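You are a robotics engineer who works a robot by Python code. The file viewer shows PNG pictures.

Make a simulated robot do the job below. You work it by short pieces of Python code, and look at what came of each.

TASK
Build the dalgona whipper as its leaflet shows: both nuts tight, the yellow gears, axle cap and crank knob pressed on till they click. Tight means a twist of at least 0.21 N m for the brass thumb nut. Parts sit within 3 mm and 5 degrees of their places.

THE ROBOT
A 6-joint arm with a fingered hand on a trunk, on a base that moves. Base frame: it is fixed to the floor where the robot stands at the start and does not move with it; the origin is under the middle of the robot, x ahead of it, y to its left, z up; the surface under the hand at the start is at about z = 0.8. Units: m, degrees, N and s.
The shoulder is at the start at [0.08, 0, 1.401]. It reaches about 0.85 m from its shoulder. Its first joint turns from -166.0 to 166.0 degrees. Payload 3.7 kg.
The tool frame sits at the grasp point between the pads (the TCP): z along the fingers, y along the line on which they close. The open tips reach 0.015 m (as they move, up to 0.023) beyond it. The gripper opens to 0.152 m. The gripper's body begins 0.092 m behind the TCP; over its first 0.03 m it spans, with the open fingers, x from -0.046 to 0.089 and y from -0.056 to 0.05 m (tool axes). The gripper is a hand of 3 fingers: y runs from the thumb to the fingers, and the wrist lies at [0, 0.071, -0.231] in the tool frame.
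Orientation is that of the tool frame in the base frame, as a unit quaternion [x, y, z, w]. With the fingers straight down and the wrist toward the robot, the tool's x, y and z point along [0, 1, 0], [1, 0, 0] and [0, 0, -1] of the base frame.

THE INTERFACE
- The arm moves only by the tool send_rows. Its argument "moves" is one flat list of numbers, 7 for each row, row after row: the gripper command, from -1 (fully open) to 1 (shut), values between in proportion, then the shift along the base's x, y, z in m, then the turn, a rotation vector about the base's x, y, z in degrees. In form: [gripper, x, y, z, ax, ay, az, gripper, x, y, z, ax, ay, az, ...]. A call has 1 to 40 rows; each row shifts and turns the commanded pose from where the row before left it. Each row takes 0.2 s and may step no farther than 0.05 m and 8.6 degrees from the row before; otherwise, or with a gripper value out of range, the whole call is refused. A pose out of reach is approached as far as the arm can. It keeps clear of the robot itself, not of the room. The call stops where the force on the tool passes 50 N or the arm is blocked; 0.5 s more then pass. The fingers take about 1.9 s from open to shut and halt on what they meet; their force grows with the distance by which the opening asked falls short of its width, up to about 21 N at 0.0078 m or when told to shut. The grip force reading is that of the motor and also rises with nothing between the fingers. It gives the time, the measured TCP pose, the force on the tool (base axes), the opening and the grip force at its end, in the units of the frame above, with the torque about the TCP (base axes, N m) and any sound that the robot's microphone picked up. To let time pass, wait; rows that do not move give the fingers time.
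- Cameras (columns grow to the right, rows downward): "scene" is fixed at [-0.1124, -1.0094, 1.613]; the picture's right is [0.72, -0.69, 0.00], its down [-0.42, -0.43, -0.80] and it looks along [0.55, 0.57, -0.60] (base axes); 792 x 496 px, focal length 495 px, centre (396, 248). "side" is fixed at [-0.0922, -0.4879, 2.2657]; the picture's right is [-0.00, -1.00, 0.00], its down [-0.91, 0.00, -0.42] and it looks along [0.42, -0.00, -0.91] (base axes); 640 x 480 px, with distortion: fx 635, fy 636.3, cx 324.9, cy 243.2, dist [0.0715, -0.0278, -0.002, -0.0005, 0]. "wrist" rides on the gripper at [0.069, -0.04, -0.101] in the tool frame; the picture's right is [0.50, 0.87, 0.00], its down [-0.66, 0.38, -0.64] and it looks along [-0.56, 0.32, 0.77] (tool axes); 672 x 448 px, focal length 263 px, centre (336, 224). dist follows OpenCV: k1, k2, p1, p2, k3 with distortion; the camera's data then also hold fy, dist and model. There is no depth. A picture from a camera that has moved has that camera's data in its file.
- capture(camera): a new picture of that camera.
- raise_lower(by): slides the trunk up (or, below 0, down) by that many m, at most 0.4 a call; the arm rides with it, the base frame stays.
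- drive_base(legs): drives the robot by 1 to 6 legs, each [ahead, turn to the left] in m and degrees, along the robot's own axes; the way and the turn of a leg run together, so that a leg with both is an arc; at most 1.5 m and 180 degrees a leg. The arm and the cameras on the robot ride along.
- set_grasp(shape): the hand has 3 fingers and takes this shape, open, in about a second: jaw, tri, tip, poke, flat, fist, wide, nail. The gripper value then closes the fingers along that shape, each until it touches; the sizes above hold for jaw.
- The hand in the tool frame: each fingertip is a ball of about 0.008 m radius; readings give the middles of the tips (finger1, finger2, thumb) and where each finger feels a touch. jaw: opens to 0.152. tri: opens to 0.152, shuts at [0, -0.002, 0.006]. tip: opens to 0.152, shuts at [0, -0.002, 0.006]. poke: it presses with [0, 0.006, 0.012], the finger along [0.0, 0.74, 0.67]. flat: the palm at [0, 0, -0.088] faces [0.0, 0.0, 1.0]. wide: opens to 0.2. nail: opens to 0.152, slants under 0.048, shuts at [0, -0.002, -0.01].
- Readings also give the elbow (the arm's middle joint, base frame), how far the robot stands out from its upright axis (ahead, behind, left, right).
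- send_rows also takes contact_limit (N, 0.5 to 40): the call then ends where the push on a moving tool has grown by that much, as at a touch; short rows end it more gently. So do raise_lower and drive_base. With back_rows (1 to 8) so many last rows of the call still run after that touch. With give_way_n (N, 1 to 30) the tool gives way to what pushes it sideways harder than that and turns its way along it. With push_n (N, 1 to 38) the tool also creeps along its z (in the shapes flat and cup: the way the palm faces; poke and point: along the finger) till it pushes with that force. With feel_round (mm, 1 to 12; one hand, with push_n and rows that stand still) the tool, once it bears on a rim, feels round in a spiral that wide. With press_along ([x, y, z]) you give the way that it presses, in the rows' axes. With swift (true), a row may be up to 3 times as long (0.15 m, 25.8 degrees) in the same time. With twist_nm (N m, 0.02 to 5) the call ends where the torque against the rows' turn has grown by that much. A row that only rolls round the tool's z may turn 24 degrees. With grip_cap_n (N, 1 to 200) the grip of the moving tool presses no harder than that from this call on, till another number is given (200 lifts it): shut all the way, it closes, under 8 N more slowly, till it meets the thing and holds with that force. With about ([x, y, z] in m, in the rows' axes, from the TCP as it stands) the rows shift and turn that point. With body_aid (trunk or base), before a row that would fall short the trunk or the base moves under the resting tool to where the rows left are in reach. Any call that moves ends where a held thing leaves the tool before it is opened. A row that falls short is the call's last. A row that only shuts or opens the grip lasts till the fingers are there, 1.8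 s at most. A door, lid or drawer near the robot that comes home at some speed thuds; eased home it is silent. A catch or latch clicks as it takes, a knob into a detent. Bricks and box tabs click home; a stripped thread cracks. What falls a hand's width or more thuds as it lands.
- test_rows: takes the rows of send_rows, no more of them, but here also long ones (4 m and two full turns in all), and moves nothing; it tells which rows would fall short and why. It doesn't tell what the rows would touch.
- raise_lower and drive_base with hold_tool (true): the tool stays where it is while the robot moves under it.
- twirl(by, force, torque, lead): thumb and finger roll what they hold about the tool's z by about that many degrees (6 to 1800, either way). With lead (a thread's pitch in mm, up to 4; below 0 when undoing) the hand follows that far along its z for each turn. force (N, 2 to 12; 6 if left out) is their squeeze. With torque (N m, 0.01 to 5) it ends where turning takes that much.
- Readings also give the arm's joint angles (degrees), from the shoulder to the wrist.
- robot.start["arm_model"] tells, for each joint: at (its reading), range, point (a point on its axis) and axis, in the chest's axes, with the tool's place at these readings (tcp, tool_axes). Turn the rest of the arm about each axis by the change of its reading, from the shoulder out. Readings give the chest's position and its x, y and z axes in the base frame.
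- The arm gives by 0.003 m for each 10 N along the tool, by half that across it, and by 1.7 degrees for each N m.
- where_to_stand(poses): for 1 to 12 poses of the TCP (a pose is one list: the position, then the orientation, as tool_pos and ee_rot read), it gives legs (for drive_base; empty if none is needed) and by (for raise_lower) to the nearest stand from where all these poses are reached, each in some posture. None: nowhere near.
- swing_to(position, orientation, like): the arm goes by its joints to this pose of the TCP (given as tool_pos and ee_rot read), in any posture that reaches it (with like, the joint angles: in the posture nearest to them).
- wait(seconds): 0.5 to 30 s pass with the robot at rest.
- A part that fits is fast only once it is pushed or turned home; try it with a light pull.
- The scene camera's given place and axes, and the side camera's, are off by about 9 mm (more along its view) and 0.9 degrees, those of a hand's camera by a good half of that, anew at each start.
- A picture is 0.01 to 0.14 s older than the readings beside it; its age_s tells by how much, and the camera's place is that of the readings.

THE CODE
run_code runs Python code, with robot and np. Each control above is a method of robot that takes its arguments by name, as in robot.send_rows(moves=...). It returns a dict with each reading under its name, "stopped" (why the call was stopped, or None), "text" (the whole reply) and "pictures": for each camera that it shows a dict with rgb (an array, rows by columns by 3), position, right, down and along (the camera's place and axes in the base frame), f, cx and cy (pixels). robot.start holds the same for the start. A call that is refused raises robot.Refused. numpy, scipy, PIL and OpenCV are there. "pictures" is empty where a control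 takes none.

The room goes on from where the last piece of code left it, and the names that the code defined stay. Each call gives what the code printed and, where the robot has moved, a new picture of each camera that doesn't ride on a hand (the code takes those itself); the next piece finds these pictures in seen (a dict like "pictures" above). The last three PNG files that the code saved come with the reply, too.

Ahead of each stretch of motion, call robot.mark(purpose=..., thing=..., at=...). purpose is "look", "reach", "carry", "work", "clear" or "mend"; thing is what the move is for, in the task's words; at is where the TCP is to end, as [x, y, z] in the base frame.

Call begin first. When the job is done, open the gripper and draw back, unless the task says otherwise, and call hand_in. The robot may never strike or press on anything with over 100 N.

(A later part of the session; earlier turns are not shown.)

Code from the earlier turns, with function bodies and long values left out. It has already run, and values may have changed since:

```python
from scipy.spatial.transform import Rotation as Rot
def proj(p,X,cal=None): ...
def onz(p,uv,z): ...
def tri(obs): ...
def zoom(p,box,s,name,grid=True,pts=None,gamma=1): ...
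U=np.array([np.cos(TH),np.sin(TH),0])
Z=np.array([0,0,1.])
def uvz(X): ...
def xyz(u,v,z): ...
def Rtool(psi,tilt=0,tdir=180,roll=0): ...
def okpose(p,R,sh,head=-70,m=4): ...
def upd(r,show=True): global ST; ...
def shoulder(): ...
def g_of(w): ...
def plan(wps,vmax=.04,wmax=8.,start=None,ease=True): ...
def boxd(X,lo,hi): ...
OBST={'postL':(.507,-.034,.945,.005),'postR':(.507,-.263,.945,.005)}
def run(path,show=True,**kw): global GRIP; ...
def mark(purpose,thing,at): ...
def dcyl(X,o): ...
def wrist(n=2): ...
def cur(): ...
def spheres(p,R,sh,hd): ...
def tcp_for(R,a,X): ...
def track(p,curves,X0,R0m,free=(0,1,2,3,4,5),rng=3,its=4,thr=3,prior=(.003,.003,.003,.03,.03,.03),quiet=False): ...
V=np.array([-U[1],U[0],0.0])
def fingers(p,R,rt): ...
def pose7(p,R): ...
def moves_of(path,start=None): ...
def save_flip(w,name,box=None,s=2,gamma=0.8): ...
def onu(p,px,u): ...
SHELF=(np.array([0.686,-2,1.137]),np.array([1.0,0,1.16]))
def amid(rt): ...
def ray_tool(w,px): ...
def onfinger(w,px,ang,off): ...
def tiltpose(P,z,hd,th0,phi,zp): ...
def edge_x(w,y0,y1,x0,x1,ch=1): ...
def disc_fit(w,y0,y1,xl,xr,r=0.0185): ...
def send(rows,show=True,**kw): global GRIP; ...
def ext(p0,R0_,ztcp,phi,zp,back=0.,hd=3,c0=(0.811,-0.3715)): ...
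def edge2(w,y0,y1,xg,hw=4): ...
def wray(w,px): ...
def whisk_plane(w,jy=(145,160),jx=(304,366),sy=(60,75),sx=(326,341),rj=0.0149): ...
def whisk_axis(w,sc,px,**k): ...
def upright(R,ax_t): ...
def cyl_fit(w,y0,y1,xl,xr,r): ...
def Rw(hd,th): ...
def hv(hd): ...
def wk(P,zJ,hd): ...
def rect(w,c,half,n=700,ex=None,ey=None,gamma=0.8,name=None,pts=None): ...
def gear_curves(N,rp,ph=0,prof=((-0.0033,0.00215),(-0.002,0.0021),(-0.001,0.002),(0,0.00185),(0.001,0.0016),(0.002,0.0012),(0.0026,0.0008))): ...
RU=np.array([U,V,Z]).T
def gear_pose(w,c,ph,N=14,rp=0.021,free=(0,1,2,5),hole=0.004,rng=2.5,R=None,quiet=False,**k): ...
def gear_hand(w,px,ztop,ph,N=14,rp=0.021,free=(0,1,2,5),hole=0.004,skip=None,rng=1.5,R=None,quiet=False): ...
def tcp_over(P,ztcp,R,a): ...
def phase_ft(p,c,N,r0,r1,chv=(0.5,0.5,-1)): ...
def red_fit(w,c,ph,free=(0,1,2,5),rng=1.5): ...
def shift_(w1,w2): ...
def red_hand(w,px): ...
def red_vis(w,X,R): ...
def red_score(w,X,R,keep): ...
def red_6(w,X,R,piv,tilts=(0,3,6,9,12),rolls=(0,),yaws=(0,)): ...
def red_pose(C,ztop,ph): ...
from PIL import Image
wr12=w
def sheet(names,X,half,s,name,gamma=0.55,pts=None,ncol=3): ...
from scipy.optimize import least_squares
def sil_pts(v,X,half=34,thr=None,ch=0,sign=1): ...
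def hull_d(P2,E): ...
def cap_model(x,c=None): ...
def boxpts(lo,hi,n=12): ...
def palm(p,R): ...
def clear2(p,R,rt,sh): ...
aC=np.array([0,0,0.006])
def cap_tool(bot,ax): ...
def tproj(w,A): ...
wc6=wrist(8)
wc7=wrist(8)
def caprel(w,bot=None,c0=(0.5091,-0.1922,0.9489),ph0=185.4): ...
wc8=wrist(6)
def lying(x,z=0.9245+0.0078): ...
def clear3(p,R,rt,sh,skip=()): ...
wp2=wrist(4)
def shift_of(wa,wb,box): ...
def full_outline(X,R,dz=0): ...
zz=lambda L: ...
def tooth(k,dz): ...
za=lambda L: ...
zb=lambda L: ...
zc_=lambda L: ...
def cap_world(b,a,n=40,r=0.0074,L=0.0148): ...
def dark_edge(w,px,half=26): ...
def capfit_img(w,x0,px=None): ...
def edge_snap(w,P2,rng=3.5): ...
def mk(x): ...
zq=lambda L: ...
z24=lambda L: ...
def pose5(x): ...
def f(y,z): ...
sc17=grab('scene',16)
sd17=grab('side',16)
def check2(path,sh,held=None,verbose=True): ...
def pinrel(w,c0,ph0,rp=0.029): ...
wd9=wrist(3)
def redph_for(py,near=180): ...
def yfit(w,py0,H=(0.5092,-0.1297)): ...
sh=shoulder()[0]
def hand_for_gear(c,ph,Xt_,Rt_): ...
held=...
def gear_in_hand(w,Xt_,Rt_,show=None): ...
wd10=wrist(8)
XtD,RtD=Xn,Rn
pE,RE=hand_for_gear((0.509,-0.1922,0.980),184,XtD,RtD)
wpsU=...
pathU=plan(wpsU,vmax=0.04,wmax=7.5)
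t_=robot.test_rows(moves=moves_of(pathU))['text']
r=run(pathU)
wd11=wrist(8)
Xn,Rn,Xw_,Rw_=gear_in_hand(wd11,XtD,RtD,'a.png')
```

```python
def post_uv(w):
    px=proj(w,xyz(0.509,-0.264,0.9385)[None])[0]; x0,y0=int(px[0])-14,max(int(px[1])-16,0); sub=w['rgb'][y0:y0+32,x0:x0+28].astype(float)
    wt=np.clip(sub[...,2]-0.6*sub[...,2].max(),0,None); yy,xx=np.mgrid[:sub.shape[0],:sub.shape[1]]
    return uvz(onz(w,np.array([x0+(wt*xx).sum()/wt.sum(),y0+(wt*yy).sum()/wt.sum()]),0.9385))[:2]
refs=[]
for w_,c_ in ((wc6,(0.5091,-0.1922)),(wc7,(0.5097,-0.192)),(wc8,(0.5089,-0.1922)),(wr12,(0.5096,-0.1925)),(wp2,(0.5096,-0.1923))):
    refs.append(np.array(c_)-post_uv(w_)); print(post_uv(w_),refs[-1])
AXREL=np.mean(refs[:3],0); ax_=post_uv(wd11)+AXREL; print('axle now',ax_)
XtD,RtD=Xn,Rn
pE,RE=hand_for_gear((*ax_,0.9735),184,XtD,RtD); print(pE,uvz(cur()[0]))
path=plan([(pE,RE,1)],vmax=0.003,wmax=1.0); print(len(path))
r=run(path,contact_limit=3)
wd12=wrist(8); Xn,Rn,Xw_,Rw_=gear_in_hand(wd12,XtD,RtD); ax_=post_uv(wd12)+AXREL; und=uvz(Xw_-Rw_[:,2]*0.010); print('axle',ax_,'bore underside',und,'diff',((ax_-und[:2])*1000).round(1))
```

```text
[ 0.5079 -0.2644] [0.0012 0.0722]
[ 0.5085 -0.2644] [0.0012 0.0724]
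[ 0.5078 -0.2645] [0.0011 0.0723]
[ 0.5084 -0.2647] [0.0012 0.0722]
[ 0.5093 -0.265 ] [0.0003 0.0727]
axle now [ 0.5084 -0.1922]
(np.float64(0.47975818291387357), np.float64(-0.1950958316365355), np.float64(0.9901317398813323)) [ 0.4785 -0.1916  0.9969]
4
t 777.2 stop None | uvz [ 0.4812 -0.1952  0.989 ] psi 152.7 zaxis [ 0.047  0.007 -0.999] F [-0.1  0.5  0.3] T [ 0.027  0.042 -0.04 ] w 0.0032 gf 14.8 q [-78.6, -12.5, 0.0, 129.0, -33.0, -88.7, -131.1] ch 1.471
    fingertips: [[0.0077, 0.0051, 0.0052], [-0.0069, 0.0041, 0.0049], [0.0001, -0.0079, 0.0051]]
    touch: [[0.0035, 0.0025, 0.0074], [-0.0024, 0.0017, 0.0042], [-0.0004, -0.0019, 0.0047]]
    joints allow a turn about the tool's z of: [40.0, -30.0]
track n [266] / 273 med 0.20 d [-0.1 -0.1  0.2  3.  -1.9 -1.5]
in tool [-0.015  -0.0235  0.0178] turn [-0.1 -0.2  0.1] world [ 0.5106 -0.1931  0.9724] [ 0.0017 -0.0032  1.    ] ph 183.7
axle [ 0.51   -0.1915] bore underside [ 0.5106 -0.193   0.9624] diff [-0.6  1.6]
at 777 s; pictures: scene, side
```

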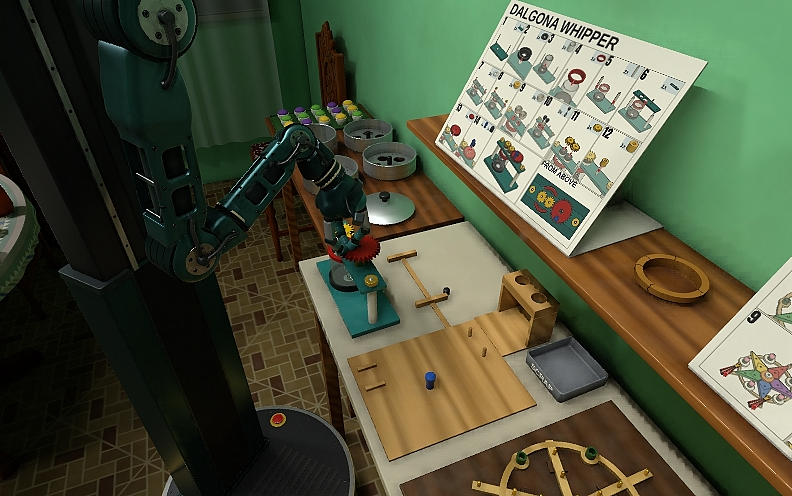

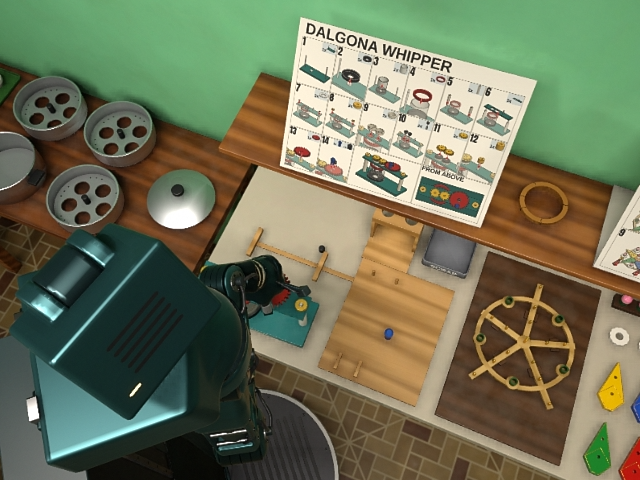

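```python
def gstate():
    global XtD,RtD
    w=wrist(6); Xn,Rn,Xw_,Rw_=gear_in_hand(w,XtD,RtD); XtD,RtD=Xn,Rn
    ax_=post_uv(w)+AXREL; und=uvz(Xw_-Rw_[:,2]*0.010); d=ax_-und[:2]; print('axle',ax_,'bore underside',und,'diff',(d*1000).round(1)); return w,d,und
XtD,RtD=Xn,Rn
r=send([(1,(-0.0004,0.001,-0.0008)),(1,(0,0,-0.0008))],contact_limit=1.5)
w_,d,und=gstate()
```

```text
t 778.1 stop None | uvz [ 0.4785 -0.1953  0.9864] psi 152.7 zaxis [ 0.047  0.007 -0.999] F [ 0.8 -0.4  0.4] T [-0.027  0.043 -0.01 ] w 0.0032 gf 14.9 q [-78.9, -12.7, 0.0, 128.9, -33.1, -88.6, -130.6] ch 1.471
    fingertips: [[0.0077, 0.0051, 0.0052], [-0.0069, 0.0041, 0.0049], [0.0001, -0.0079, 0.0051]]
    touch: [[0.0028, 0.0022, 0.0055], [-0.0026, 0.0018, 0.0048], [-0.0006, -0.0026, 0.0055]]
    joints allow a turn about the tool's z of: [40.0, -30.0]
track n [265] / 273 med 0.23 d [-0.   0.  -0.  -2.   1.8  1. ]
in tool [-0.015  -0.0235  0.0179] turn [ 0.   0.2 -0.1] world [ 0.5077 -0.1926  0.9708] [ 0.0023 -0.001   1.    ] ph 183.8
axle [ 0.5085 -0.1916] bore underside [ 0.5077 -0.1926  0.9608] diff [0.9 1. ]
at 778 s; pictures: scene, side
```

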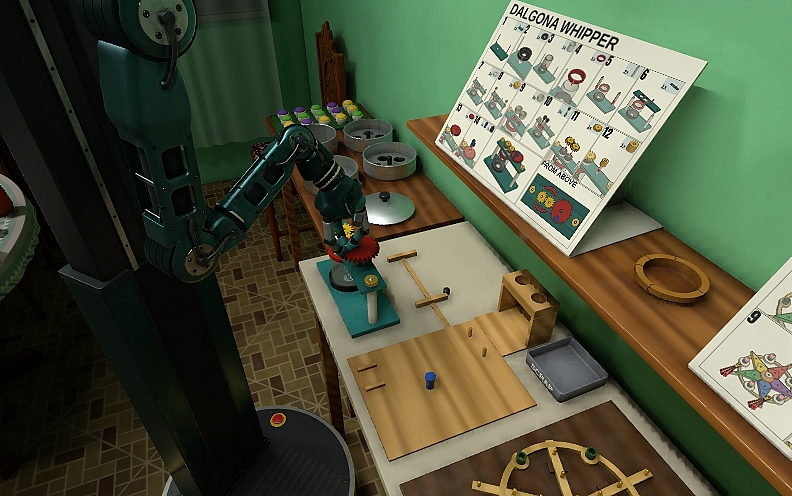

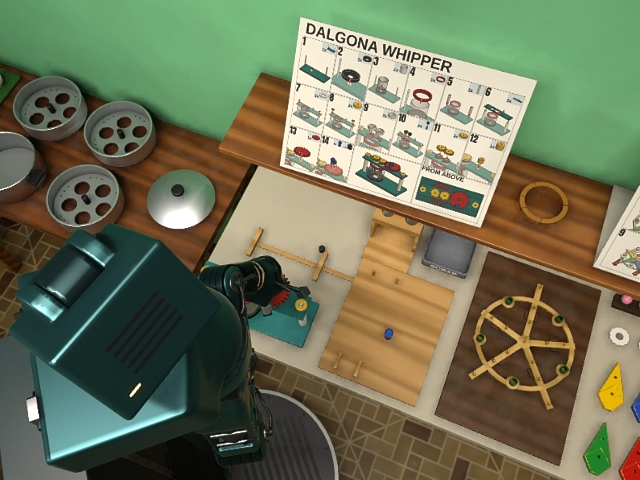

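```python
r=send([(1,(0.0005,0.0008,-0.0006)),(1,(0,0,-0.0014)),(1,(0,0,-0.0015)),(1,(0,0,-0.0015))],contact_limit=2)
w_,d,und=gstate()
```

```text
t 779.4 stop None | uvz [ 0.4805 -0.1944  0.9841] psi 152.7 zaxis [ 0.047  0.007 -0.999] F [ 0.2  0.1 -0.2] T [ 0.004 -0.009  0.03 ] w 0.0031 gf 14.9 q [-79.0, -12.8, 0.0, 127.9, -33.2, -87.7, -130.0] ch 1.471
    fingertips: [[0.0056, 0.0034, 0.0048], [-0.0054, 0.0027, 0.005], [0.0001, -0.006, 0.004]]
    touch: [[0.0031, 0.0008, 0.0048], [-0.0018, 0.0019, 0.0053], [-0.0001, -0.0025, 0.0036]]
    joints allow a turn about the tool's z of: [40.0, -30.0]
track n [245] / 255 med 0.22 d [-0.5  0.5 -0.6 -3.3 52.7 13.7]
in tool [-0.015  -0.0228  0.0185] turn [-1.9  2.3 -0.8] world [ 0.5087 -0.1917  0.9664] [0.0506 0.0198 0.9985] ph 184.6
axle [ 0.5096 -0.1917] bore underside [ 0.5082 -0.1919  0.9564] diff [1.4 0.2]
at 780 s; pictures: scene, side
```

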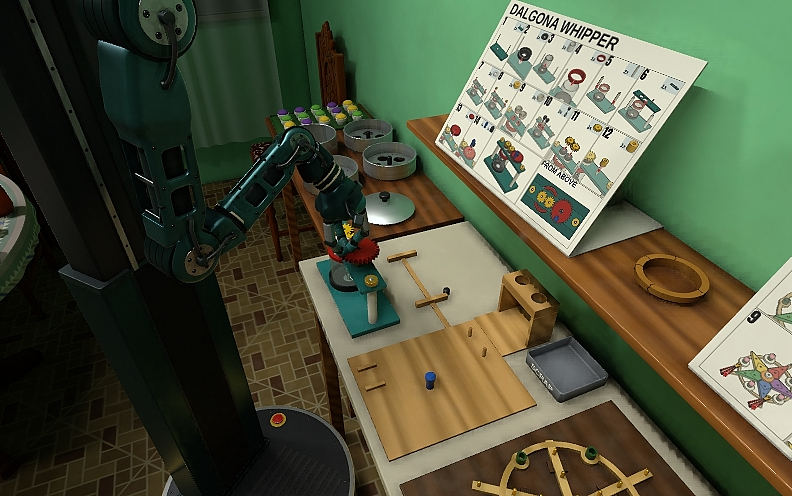

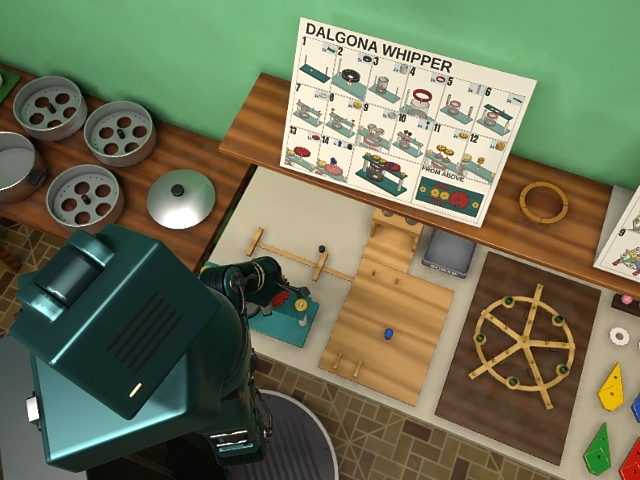

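```python
r=send([(1,(0.0007,0.0001,-0.002))]+[(1,(0,0,-0.0025))]*6+[(1,(0,0,-0.0015))],contact_limit=3)
w_,d,und=gstate()
zoom(w_,(190,80,400,320),4,'a.png',gamma=0.7)
```

```text
t 781.4 stop stopped in row 6: the force on the tool changed by as much as was asked; the commanded pose now lies on the row's line, as far along as the tool got | uvz [ 0.4822 -0.1954  0.9726] psi 152.7 zaxis [ 0.051  0.005 -0.999] F [-1.8 -0.3 -0.9] T [ 0.001  0.054 -0.01 ] w 0.0026 gf 14.9 q [-79.1, -13.4, 0.0, 125.9, -33.6, -85.5, -128.5] ch 1.471
    fingertips: [[0.0065, 0.0031, 0.0039], [-0.0048, 0.0028, 0.0041], [0.0006, -0.0052, 0.0035]]
    touch: [[0.0029, 0.0033, 0.008], [-0.0023, 0.0021, 0.0054], [0.0005, -0.0019, 0.0043]]
    joints allow a turn about the tool's z of: [40.0, -30.0]
    stopped in row 6: the force on the tool changed by as much as was asked; the commanded pose now lies on the row's line, as far along as the tool got
track n [250] / 255 med 0.22 d [ -0.4   0.2   0.9  18.4 -22.4   0.6]
in tool [-0.0148 -0.0224  0.0175] turn [ 0.1 -1.7  0. ] world [ 0.5094 -0.1922  0.956 ] [ 0.0316 -0.0021  0.9995] ph 184.6
axle [ 0.51  -0.192] bore underside [ 0.5091 -0.1922  0.946 ] diff [0.8 0.1]
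at 781 s; pictures: scene, side, a.png
```

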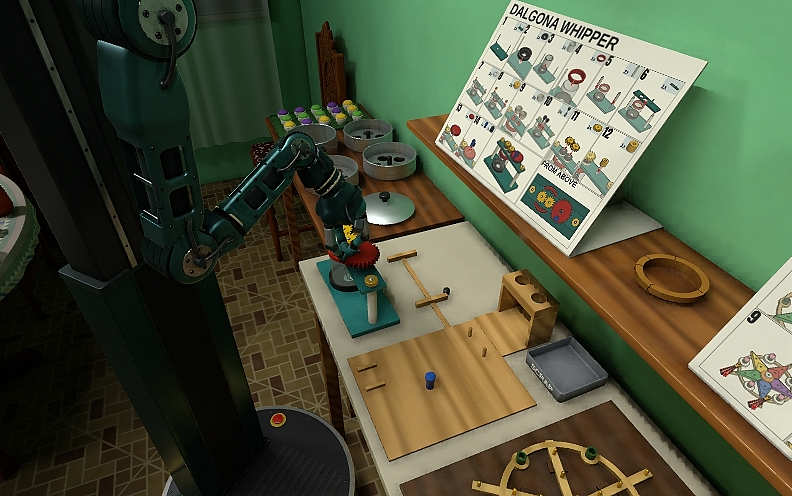

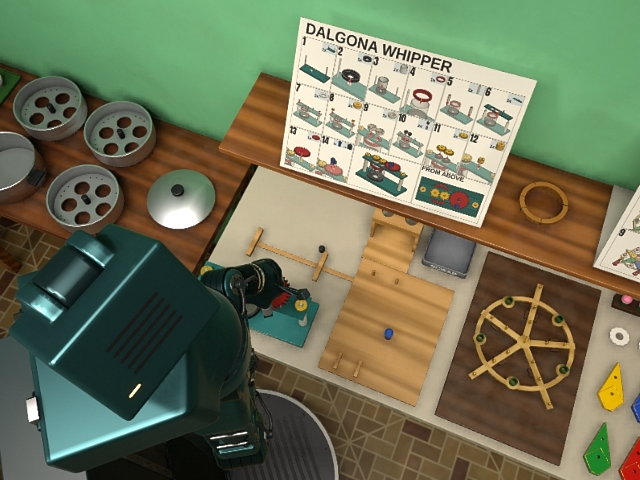

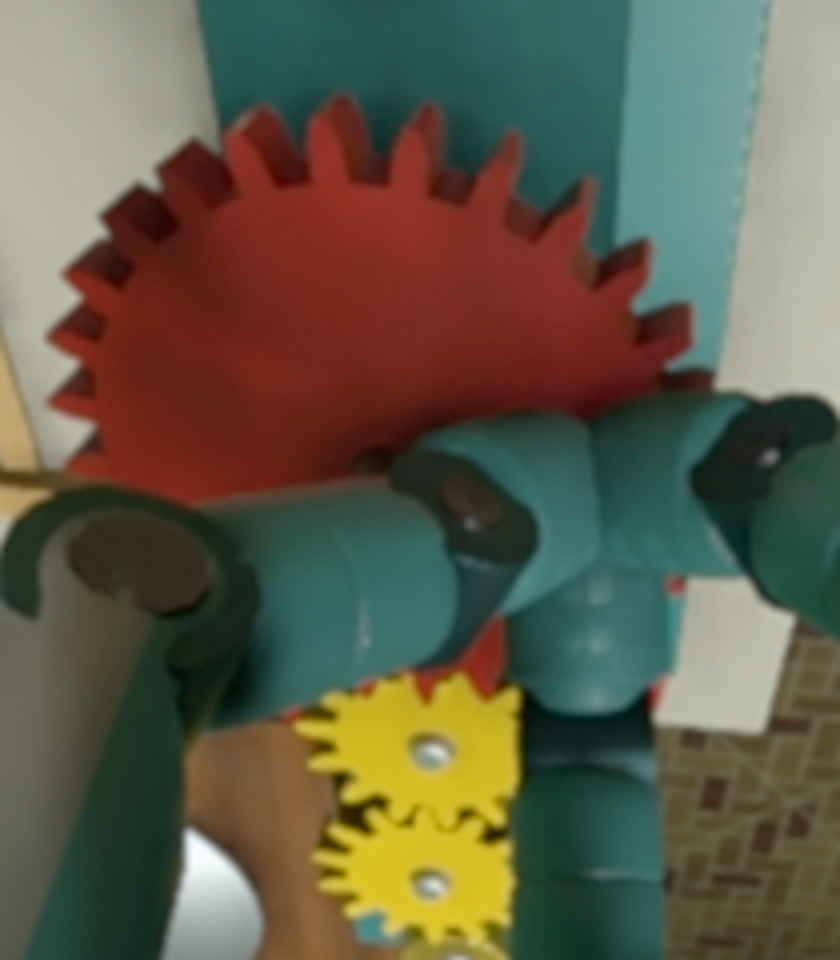

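```python
r=send([(1,(-0.001,0,-0.0015)),(1,(0,0,-0.002)),(1,(0,0,-0.002)),(1,(0,0,-0.0015))],contact_limit=4)
w_,d,und=gstate()
```

```text
t 782.7 stop None | uvz [ 0.4804 -0.1934  0.9655] psi 152.6 zaxis [ 0.053  0.004 -0.999] F [-0.9 -0.2  0.2] T [-0.023  0.034 -0.02 ] w 0.0027 gf 14.9 q [-79.4, -13.8, 0.0, 124.6, -33.9, -84.1, -127.3] ch 1.471
    fingertips: [[0.0065, 0.0031, 0.0039], [-0.0048, 0.0028, 0.0041], [-0.0004, -0.0041, 0.0036]]
    touch: [[0.0024, 0.0029, 0.0075], [-0.0015, 0.0017, 0.0047], [-0.0006, -0.0021, 0.0039]]
    joints allow a turn about the tool's z of: [40.0, -30.0]
track n [263] / 270 med 0.20 d [  0.   -0.7   1.1  -4.6 -25.8 -19.9]
in tool [-0.0144 -0.023   0.0164] turn [ 1.2 -0.9  1.1] world [ 0.5095 -0.1918  0.9501] [ 0.0033 -0.0065  1.    ] ph 183.4
axle [ 0.51   -0.1914] bore underside [ 0.5094 -0.1918  0.9401] diff [0.6 0.4]
at 783 s; pictures: scene, side
```

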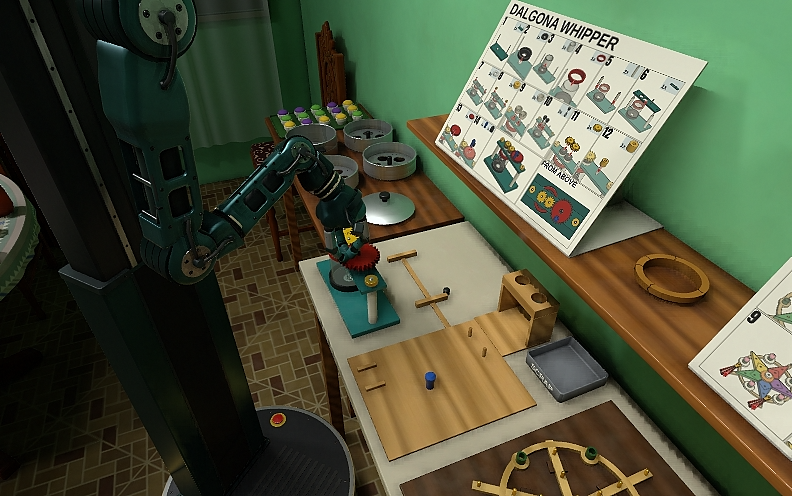

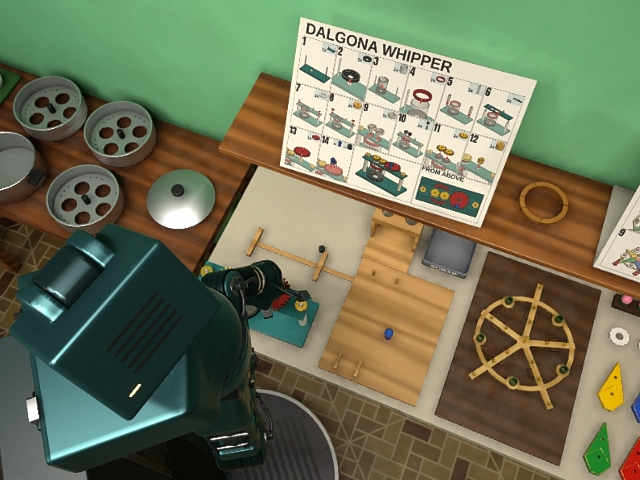

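```python
mark('clear','red gear',(0.48,-0.194,0.995))
g=g_of(0.017)
r=send([(g,(0,0,0)),(g,(0,0,0.005)),(g,(0,0,0.013)),(g,(0,-0.001,0.012))])
we1=wrist(10)
c,ph,R_,P=red_fit(we1,(0.5093,-0.192,0.949),184); print(c,ph)
c,ph,R_,P=red_fit(we1,tuple(c),ph,free=(0,1,2,3,4,5)); print(c,ph,uvz(R_[:,2]), post_uv(we1)+AXREL)
Image.fromarray(we1['rgb']).resize((1344,896),Image.LANCZOS).save('w.png')
zoom(we1,(60,0,200,70),9,'a.png',gamma=0.55)
```

```text
t 784.8 stop None | uvz [ 0.4787 -0.196   0.9946] psi 152.5 zaxis [ 0.057  0.005 -0.998] F [-0.   0.3  0.5] T [-0.007  0.019  0.01 ] w 0.0172 gf 0.0 q [-79.1, -12.7, 0.0, 130.3, -33.5, -89.5, -131.3] ch 1.471
    fingertips: [[0.0145, 0.0086, 0.0061], [-0.0139, 0.0086, 0.0061], [-0.0001, -0.0177, 0.0058]]
    joints allow a turn about the tool's z of: [40.0, -30.0]
track n [366] / 381 med 0.30 d [ -0.4   0.5  -0.7   0.    0.  -15.5]
[ 0.5088 -0.1916  0.9483] 183.11220969728066
track n [360] / 366 med 0.30 d [-0.1 -0.1  0.1  3.9 15.1  2.2]
[ 0.5087 -0.1917  0.9484] 183.2373044856118 [0.0155 0.0017 0.9999] [ 0.5091 -0.1915]
at 785 s; pictures: scene, side, w.png, a.png
```

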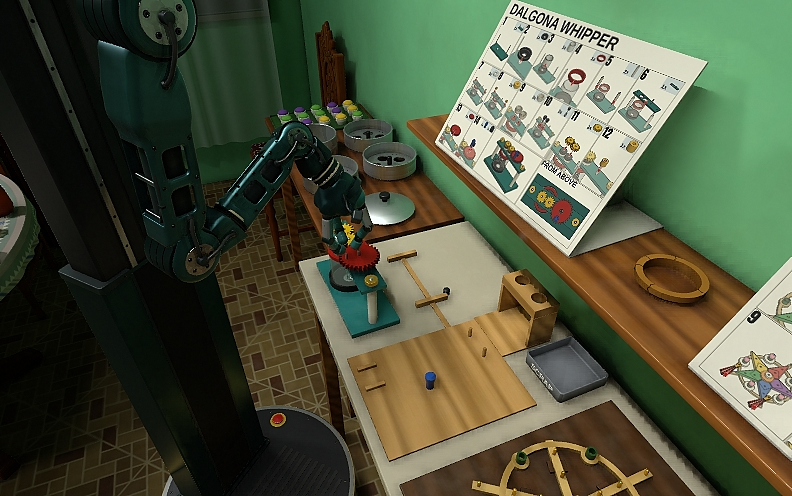

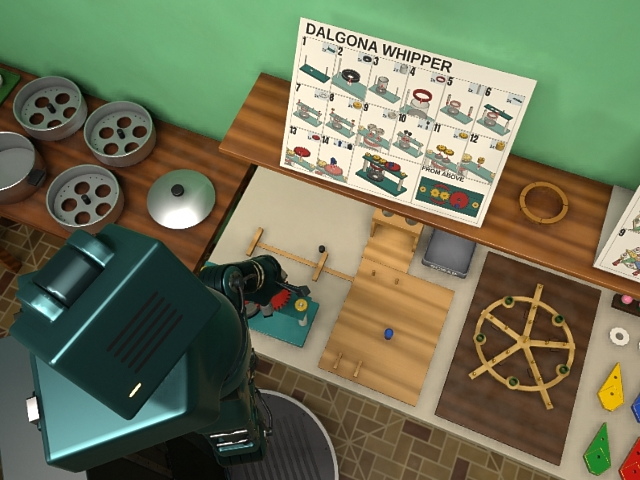

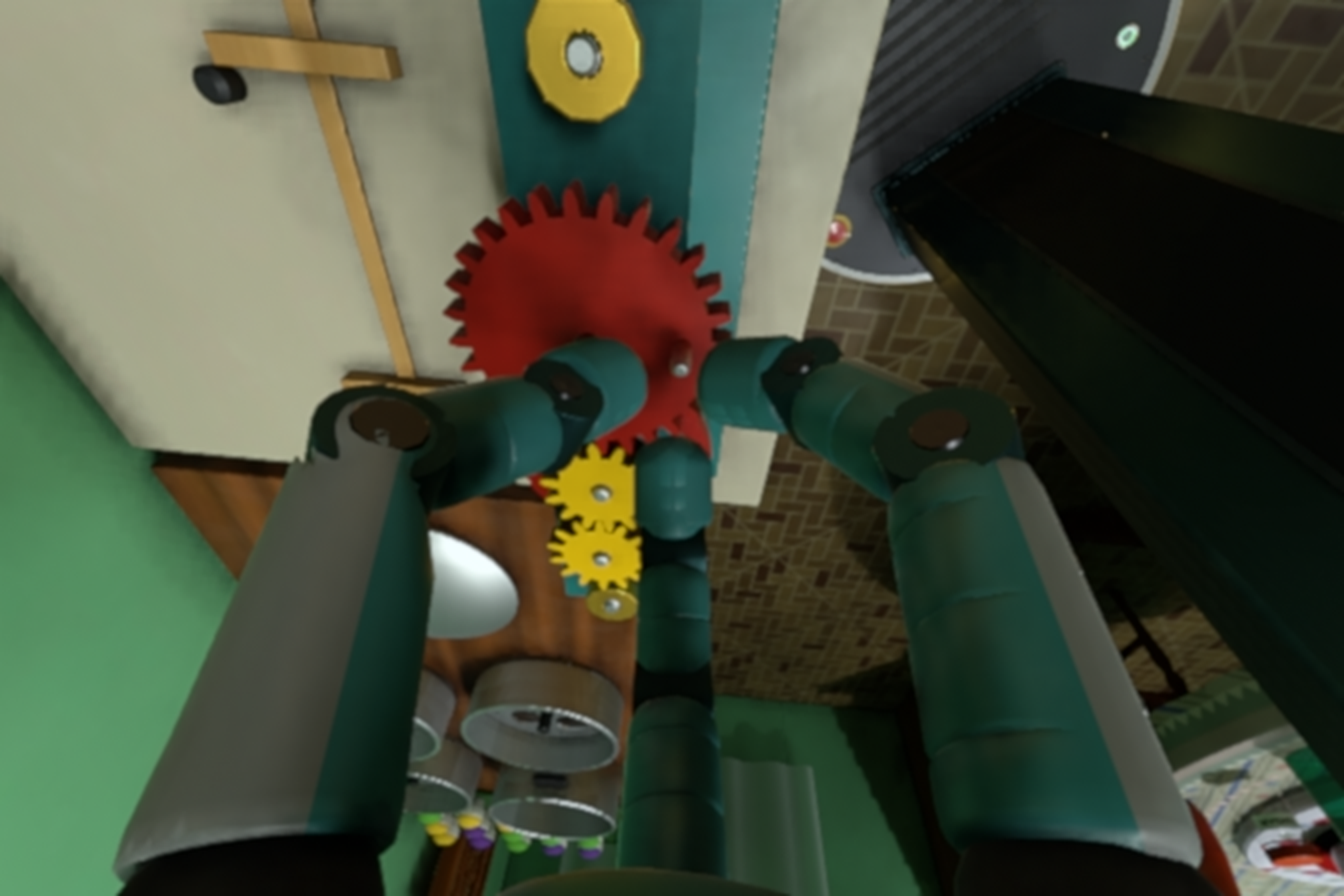

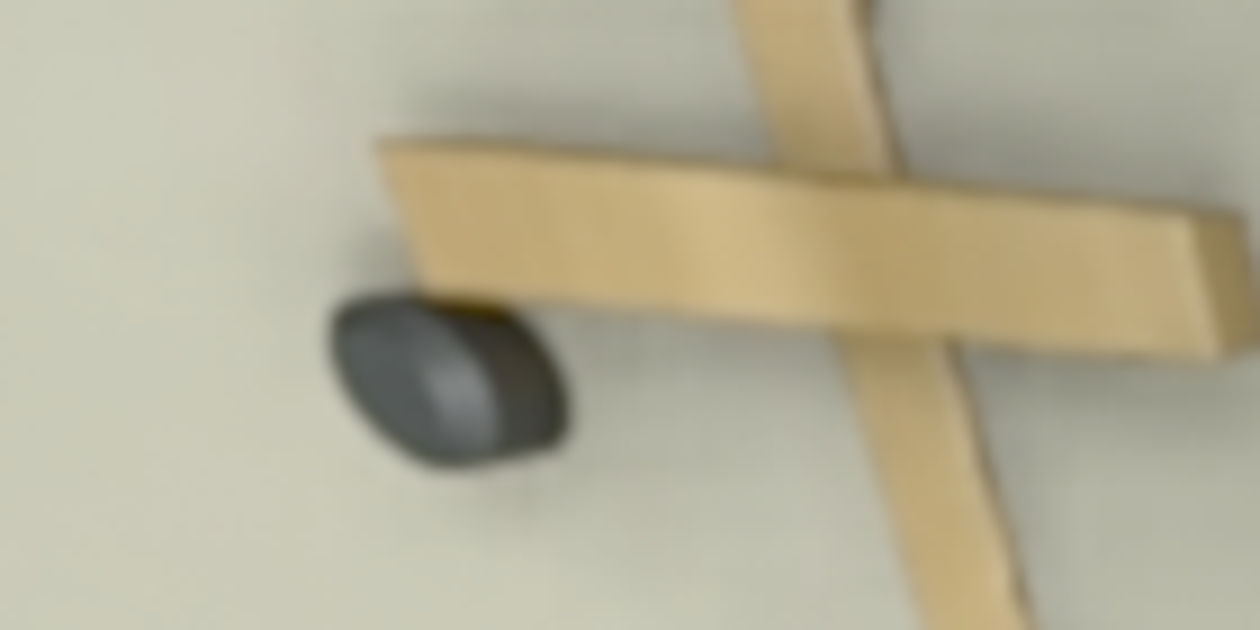

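```python
OBST['red']=(0.509,-0.192,0.949,0.046); OBST['pin']=(0.480,-0.1935,0.963,0.003)
z9=lambda L:np.array(L,float)/9+np.array([60,0])-.5
z20=lambda L:np.array(L,float)/20+np.array([420,270])-.5
z18=lambda L:np.array(L,float)/18+np.array([300,230])-.5
# bar top corners: far/-v, far/+v, near/-v, near/+v
print('far -v',uvz(tri([(we1,z9((372,143))),(sc17,z20((560,512))),(sd17,z18((508,420)))])))
print('far +v',uvz(tri([(we1,z9((428,295))),(sc17,z20((505,455))),(sd17,z18((442,388)))])))
for z in (0.812,0.816,0.82): print(z,[uvz(onz(we1,z9(p),z)).round(4)[:2] for p in [(372,143),(428,295),(1188,215),(1218,360)]])
print('near foot',uvz(onz(we1,z9((1238,215)),0.80)))
def capup(x): return cap_world(xyz(x[0],x[1],x[2]),-Z,r=0.0076,L=0.0152)
x0=np.array([0.705,-0.239,0.8005])
x0[:2]=uvz(onz(we1,z9((450,380)),0.808))[:2]
E=edge_snap(we1,proj(we1,capup(x0))); E=E[E[:,1]>z9((0,320))[1]]
for z in (0.7995,0.801):
    s=least_squares(lambda x:hull_d(proj(we1,capup([*x,z])),E),x0[:2],x_scale=.001,loss='cauchy',f_scale=.4); print(z,s.x,np.median(np.abs(s.fun)))
zoom(we1,(60,0,200,70),9,'a.png',gamma=0.55,pts=proj(we1,capup([*s.x,z])))
```

```text
far -v [ 0.6999 -0.2569  0.8119]
far +v [ 0.6999 -0.2457  0.8123]
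0.812 [array([ 0.7   , -0.2563]), array([ 0.7008, -0.2443]), array([ 0.62  , -0.2543]), array([ 0.6206, -0.2426])]
0.816 [array([ 0.6968, -0.2566]), array([ 0.6976, -0.2447]), array([ 0.618 , -0.2546]), array([ 0.6186, -0.2431])]
0.82 [array([ 0.6936, -0.2568]), array([ 0.6944, -0.2451]), array([ 0.616 , -0.2548]), array([ 0.6166, -0.2435])]
near foot [ 0.6209 -0.2537  0.8   ]
0.7995 [ 0.707  -0.2365] 0.07245971632012704
0.801 [ 0.7058 -0.2367] 0.052048509936611254
at 785 s; pictures: a.png
```

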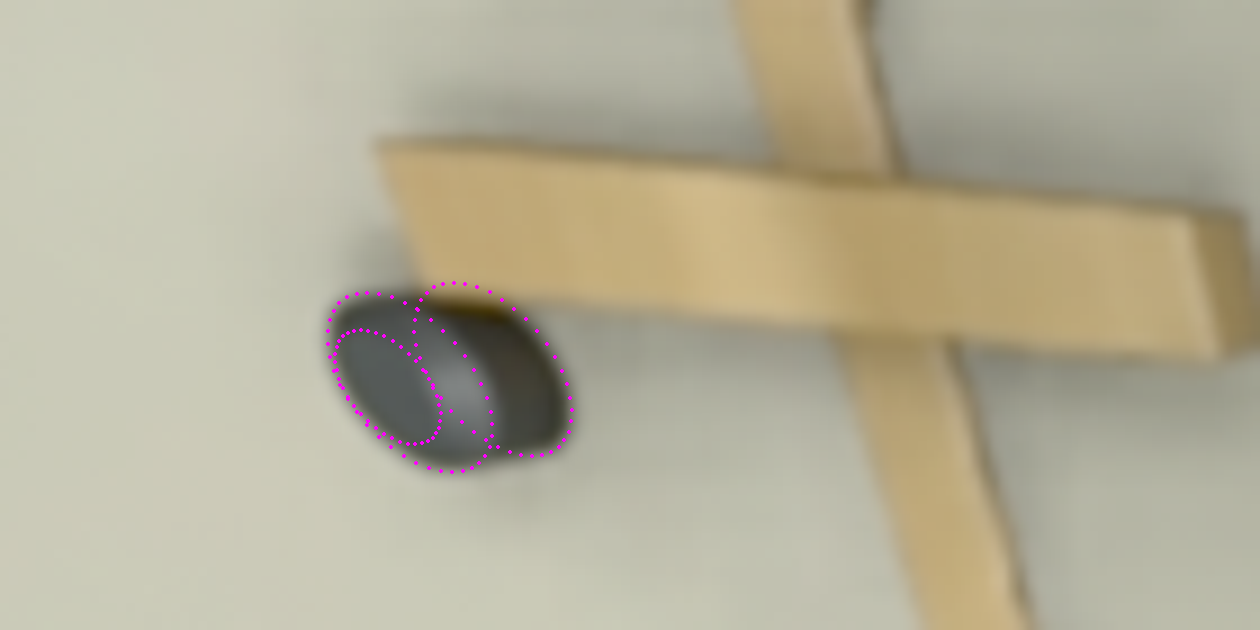

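```python
OBST['bar']=((0.62,-0.2565,0.79),(0.7005,-0.2445,0.812)); OBST['spine']=((0.654,-0.34,0.79),(0.666,-0.10,0.804))
CAP2=np.array([0.7062,-0.2366]); ZT=0.8005
def clear4(p,R,rt,sh):
    q=okpose(p,R,sh,-70.5,0)
    if q is None: return None
    sp=spheres(p,R,sh,-70.5)[1][1:]+fingers(p,R,rt)+palm(p,R)
    X=uvz(np.array([a for a,b in sp])); rr=np.array([b for a,b in sp])
    o={'shelf':(boxd(X,*SHELF)-rr).min()}
    for k,v in OBST.items(): o[k]=((boxd(X,np.array(v[0]),np.array(v[1])) if len(v)==2 else dcyl(X,v))-rr).min()
    return q,o
for psi in (110,230):
  for ch in (1.44,1.42,1.40,1.38,1.36,1.34,1.32,1.30):
    shx=sh.copy(); shx[2]=ch
    for tilt in (0,3):
        R=Rtool(psi,tilt,180); p=xyz(*tcp_for(R,aC,(*CAP2,ZT+0.0085)))
        c=clear4(p,R,0.0137,shx)
        if c: print(psi,ch,tilt,c[0].round(0),{k:round(v*1000) for k,v in c[1].items() if v<0.045})
```

```text
110 1.42 0 [-62.  38.   0.  32. -43. -69. -82.] {'shelf': 43, 'bar': 1, 'spine': 14}
110 1.42 3 [-62.  33.   0.  40. -43. -70. -83.] {'bar': 1, 'spine': 13}
110 1.4 0 [-62.  34.   0.  43. -41. -75. -88.] {'bar': 1, 'spine': 14}
110 1.4 3 [-62.  31.   0.  49. -42. -75. -87.] {'bar': 1, 'spine': 13}
110 1.38 0 [-62.  32.   0.  51. -40. -80. -92.] {'bar': 1, 'spine': 14}
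110 1.38 3 [-62.  29.   0.  56. -41. -79. -91.] {'bar': 1, 'spine': 13}
110 1.36 0 [-62.  31.   0.  57. -40. -84. -95.] {'bar': 1, 'spine': 14}
110 1.36 3 [-62.  29.   0.  62. -41. -83. -94.] {'bar': 1, 'spine': 13}
110 1.34 0 [-62.  31.   0.  63. -40. -87. -99.] {'bar': 1, 'spine': 14}
110 1.34 3 [-62.  28.   0.  67. -40. -87. -97.] {'bar': 1, 'spine': 13}
110 1.32 0 [ -62.   31.    0.   67.  -40.  -91. -101.] {'axle': 40, 'pin': 38, 'bar': 1, 'spine': 14}
110 1.32 3 [ -62.   28.    0.   71.  -40.  -90. -100.] {'axle': 35, 'red': 42, 'pin': 33, 'bar': 1, 'spine': 13}
110 1.3 0 [ -62.   31.    0.   71.  -40.  -94. -104.] {'axle': 28, 'red': 32, 'pin': 22, 'bar': 1, 'spine': 14}
110 1.3 3 [ -62.   28.    0.   75.  -40.  -93. -103.] {'axle': 22, 'spacer': 41, 'red': 26, 'pin': 19, 'bar': 1, 'spine': 13}
230 1.44 0 [-47.  30.   0.  42.  40. -53. 107.] {'bar': 1, 'spine': 14}
230 1.44 3 [-47.  27.   0.  47.  41. -52. 106.] {'bar': 1, 'spine': 13}
230 1.42 0 [-47.  28.   0.  51.  38. -58. 112.] {'bar': 1, 'spine': 14}
230 1.42 3 [-47.  25.   0.  55.  38. -57. 111.] {'bar': 1, 'spine': 13}
230 1.4 0 [-47.  26.   0.  58.  36. -62. 116.] {'bar': 1, 'spine': 14}
230 1.4 3 [-47.  23.   0.  61.  36. -61. 115.] {'bar': 1, 'spine': 13}
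230 1.38 0 [-47.  25.   0.  64.  34. -66. 119.] {'bar': 1, 'spine': 14}
230 1.38 3 [-47.  23.   0.  67.  35. -65. 118.] {'bar': 1, 'spine': 13}
230 1.36 0 [-47.  25.   0.  69.  33. -70. 122.] {'bar': 1, 'spine': 14}
230 1.36 3 [-47.  22.   0.  72.  34. -69. 121.] {'bar': 1, 'spine': 13}
230 1.34 0 [-47.  25.   0.  73.  32. -74. 124.] {'bar': 1, 'spine': 14}
230 1.34 3 [-47.  22.   0.  77.  33. -72. 123.] {'bar': 1, 'spine': 13}
230 1.32 0 [-47.  25.   0.  77.  32. -78. 127.] {'bar': 1, 'spine': 14}
230 1.32 3 [-47.  22.   0.  81.  32. -76. 125.] {'bar': 1, 'spine': 13}
230 1.3 0 [-47.  25.   0.  81.  31. -81. 129.] {'postR': 36, 'nutR': 38, 'red': 39, 'bar': 1, 'spine': 14}
at 785 s; pictures: none, as the robot has not moved
```

```python
mark('reach','axle cap',(*CAP2,0.8155))
gC=g_of(0.022)
pathA=plan([((0.55,-0.215,0.992),Rtool(135,7,180),gC),((0.62,-0.228,0.965),Rtool(120,12,180),gC)],vmax=0.035)
check2(pathA,sh)
pe,Re,_=pathA[-1]; shx=sh-Z*0.078
pathB=plan([((0.675,-0.234,0.862),Rtool(113,6,180),gC),((*CAP2,0.838),Rtool(110),gC)],vmax=0.025,start=(pe-Z*0.078,Re))
check2([(pe-Z*0.078,Re,gC)]+pathB,shx)
```

```text
[ 0.493 -0.2    0.994] [ -77.  -11.    0.  129.  -35.  -90. -130.] table 0.171 trunk 0.081 obst 0.018 shelf 0.152 margin 18
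[ 0.521 -0.208  0.993] [ -74.   -7.    0.  124.  -37.  -90. -126.] table 0.170 trunk 0.086 obst 0.021 shelf 0.128 margin 23
[ 0.549 -0.215  0.992] [ -72.   -3.    0.  120.  -39.  -91. -121.] table 0.168 trunk 0.090 obst 0.026 shelf 0.104 margin 24
[ 0.579 -0.221  0.985] [ -70.    1.    0.  114.  -40.  -90. -115.] table 0.161 trunk 0.094 obst 0.024 shelf 0.081 margin 25
[ 0.606 -0.226  0.972] [ -68.    4.    0.  106.  -42.  -88. -108.] table 0.148 trunk 0.098 obst 0.031 shelf 0.063 margin 27
[ 0.62  -0.228  0.965] [ -68.    6.    0.  102.  -42.  -87. -104.] table 0.140 trunk 0.101 obst 0.034 shelf 0.057 margin 28
max dq [3. 4. 0. 7. 2. 2. 7.]
[ 0.62  -0.228  0.887] [ -68.    6.    0.  102.  -42.  -87. -104.] table 0.062 trunk 0.094 obst 0.004 shelf 0.106 margin 28
[ 0.629 -0.229  0.884] [ -67.    8.    0.   99.  -42.  -87. -104.] table 0.059 trunk 0.096 obst 0.013 shelf 0.098 margin 28
[ 0.648 -0.231  0.876] [ -65.   12.    0.   92.  -42.  -87. -103.] table 0.052 trunk 0.099 obst 0.030 shelf 0.075 margin 28
[ 0.666 -0.233  0.867] [ -64.   17.    0.   84.  -41.  -87. -100.] table 0.043 trunk 0.103 obst 0.040 shelf 0.052 margin 28
[ 0.683 -0.235  0.857] [-63.  22.   0.  74. -41. -86. -98.] table 0.034 trunk 0.107 obst 0.030 shelf 0.034 margin 29
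[ 0.699 -0.236  0.845] [-62.  28.   0.  62. -40. -83. -96.] table 0.022 trunk 0.111 obst 0.018 shelf 0.028 margin 32
[ 0.706 -0.237  0.838] [-62.  32.   0.  54. -40. -82. -94.] table 0.016 trunk 0.114 obst 0.014 shelf 0.032 margin 29
max dq [ 1.  6.  0. 12.  1.  2.  3.]
at 785 s; pictures: none, as the robot has not moved
```

```python
pathA=plan([((0.555,-0.215,0.992),Rtool(135,7,180),gC),((0.640,-0.230,0.962),Rtool(119,10,180),gC)],vmax=0.035)
check2(pathA[-3:],sh)
pe,Re,_=pathA[-1]
check2([(pe-Z*0.04,Re,gC)]*2,sh-Z*0.04); check2([(pe-Z*0.078,Re,gC)]*2,sh-Z*0.078)
t_=robot.test_rows(moves=moves_of(pathA))['text']; print(t_[:40])
```

```text
[ 0.594 -0.223  0.983] [ -69.    4.    0.  110.  -40.  -90. -115.] table 0.159 trunk 0.098 obst 0.032 shelf 0.065 margin 25
[ 0.625 -0.228  0.97 ] [ -67.    8.    0.  101.  -41.  -88. -109.] table 0.145 trunk 0.104 obst 0.042 shelf 0.045 margin 27
[ 0.64  -0.23   0.962] [ -66.   10.    0.   96.  -41.  -87. -105.] table 0.137 trunk 0.107 obst 0.046 shelf 0.039 margin 28
max dq [2. 4. 0. 9. 1. 2. 7.]
[ 0.64  -0.23   0.922] [ -66.   10.    0.   96.  -41.  -87. -105.] table 0.097 trunk 0.105 obst 0.024 shelf 0.065 margin 28
[ 0.64  -0.23   0.922] [ -66.   10.    0.   96.  -41.  -87. -105.] table 0.097 trunk 0.105 obst 0.024 shelf 0.065 margin 28
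max dq [0. 0. 0. 0. 0. 0. 0.]
[ 0.64  -0.23   0.884] [ -66.   10.    0.   96.  -41.  -87. -105.] table 0.059 trunk 0.097 obst 0.023 shelf 0.085 margin 28
[ 0.64  -0.23   0.884] [ -66.   10.    0.   96.  -41.  -87. -105.] table 0.059 trunk 0.097 obst 0.023 shelf 0.085 margin 28
max dq [0. 0. 0. 0. 0. 0. 0.]
every row is in reach
fingertips at the
at 785 s; pictures: scene, side
```

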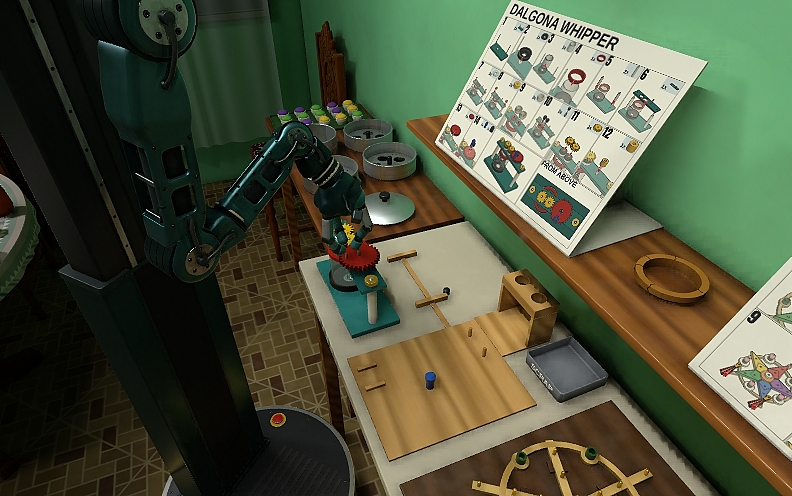

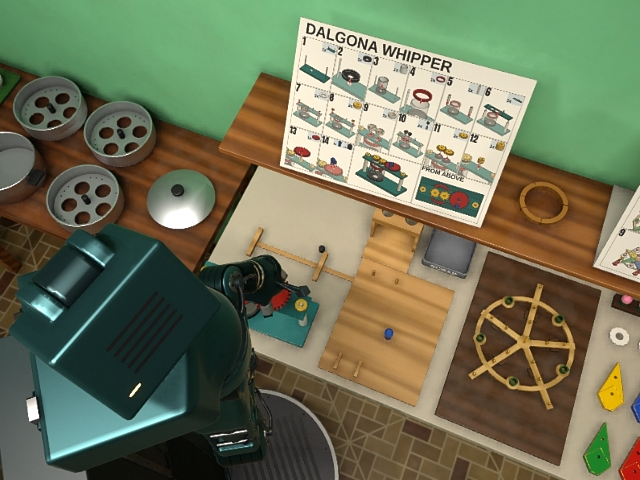

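```python
r=run(pathA,show=False); assert not r['stopped']
r=robot.raise_lower(by=-0.078); upd(r,False); sh=shoulder()[0]
pathB=plan([((0.682,-0.2345,0.860),Rtool(113,6,180),gC),((*CAP2,0.836),Rtool(110),gC)],vmax=0.022)
check2(pathB,sh)
r=run(pathB)
wf1=wrist(8)
Image.fromarray(wf1['rgb']).resize((1344,896),Image.LANCZOS).save('w.png')
Pb=np.vstack([proj(wf1,capup([*CAP2,ZT])),proj(wf1,boxpts((0.66,-0.2565,0.80),(0.7005,-0.2445,0.812),8))])
zoom(wf1,(280,120,400,240),8,'a.png',gamma=0.6,pts=Pb)
```

```text
[ 0.649 -0.231  0.881] [ -65.   12.    0.   93.  -41.  -87. -104.] table 0.056 trunk 0.100 obst 0.032 shelf 0.074 margin 28
[ 0.667 -0.233  0.87 ] [ -64.   17.    0.   84.  -41.  -86. -101.] table 0.047 trunk 0.103 obst 0.043 shelf 0.052 margin 29
[ 0.684 -0.235  0.858] [-63.  22.   0.  75. -41. -85. -98.] table 0.035 trunk 0.107 obst 0.032 shelf 0.036 margin 30
[ 0.699 -0.236  0.844] [-62.  28.   0.  61. -40. -83. -95.] table 0.021 trunk 0.112 obst 0.017 shelf 0.029 margin 32
[ 0.706 -0.237  0.836] [-62.  32.   0.  53. -40. -81. -93.] table 0.014 trunk 0.115 obst 0.012 shelf 0.034 margin 28
max dq [ 1.  7.  0. 13.  1.  2.  3.]
t 789.4 stop None | uvz [ 0.7063 -0.2394  0.8342] psi 109.9 zaxis [ 0.002 -0.006 -1.   ] F [-1.5 -0.3 -0.3] T [ 0.011 -0.028 -0.01 ] w 0.0228 gf 0.1 q [-61.7, 32.2, 0.0, 52.5, -40.4, -80.6, -92.8] ch 1.395
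    fingertips: [[0.0165, 0.0092, 0.0063], [-0.0155, 0.009, 0.0061], [0.0005, -0.019, 0.0058]]
    joints allow a turn about the tool's z of: [30.0, -60.0]
at 789 s; pictures: scene, side, w.png, a.png
```

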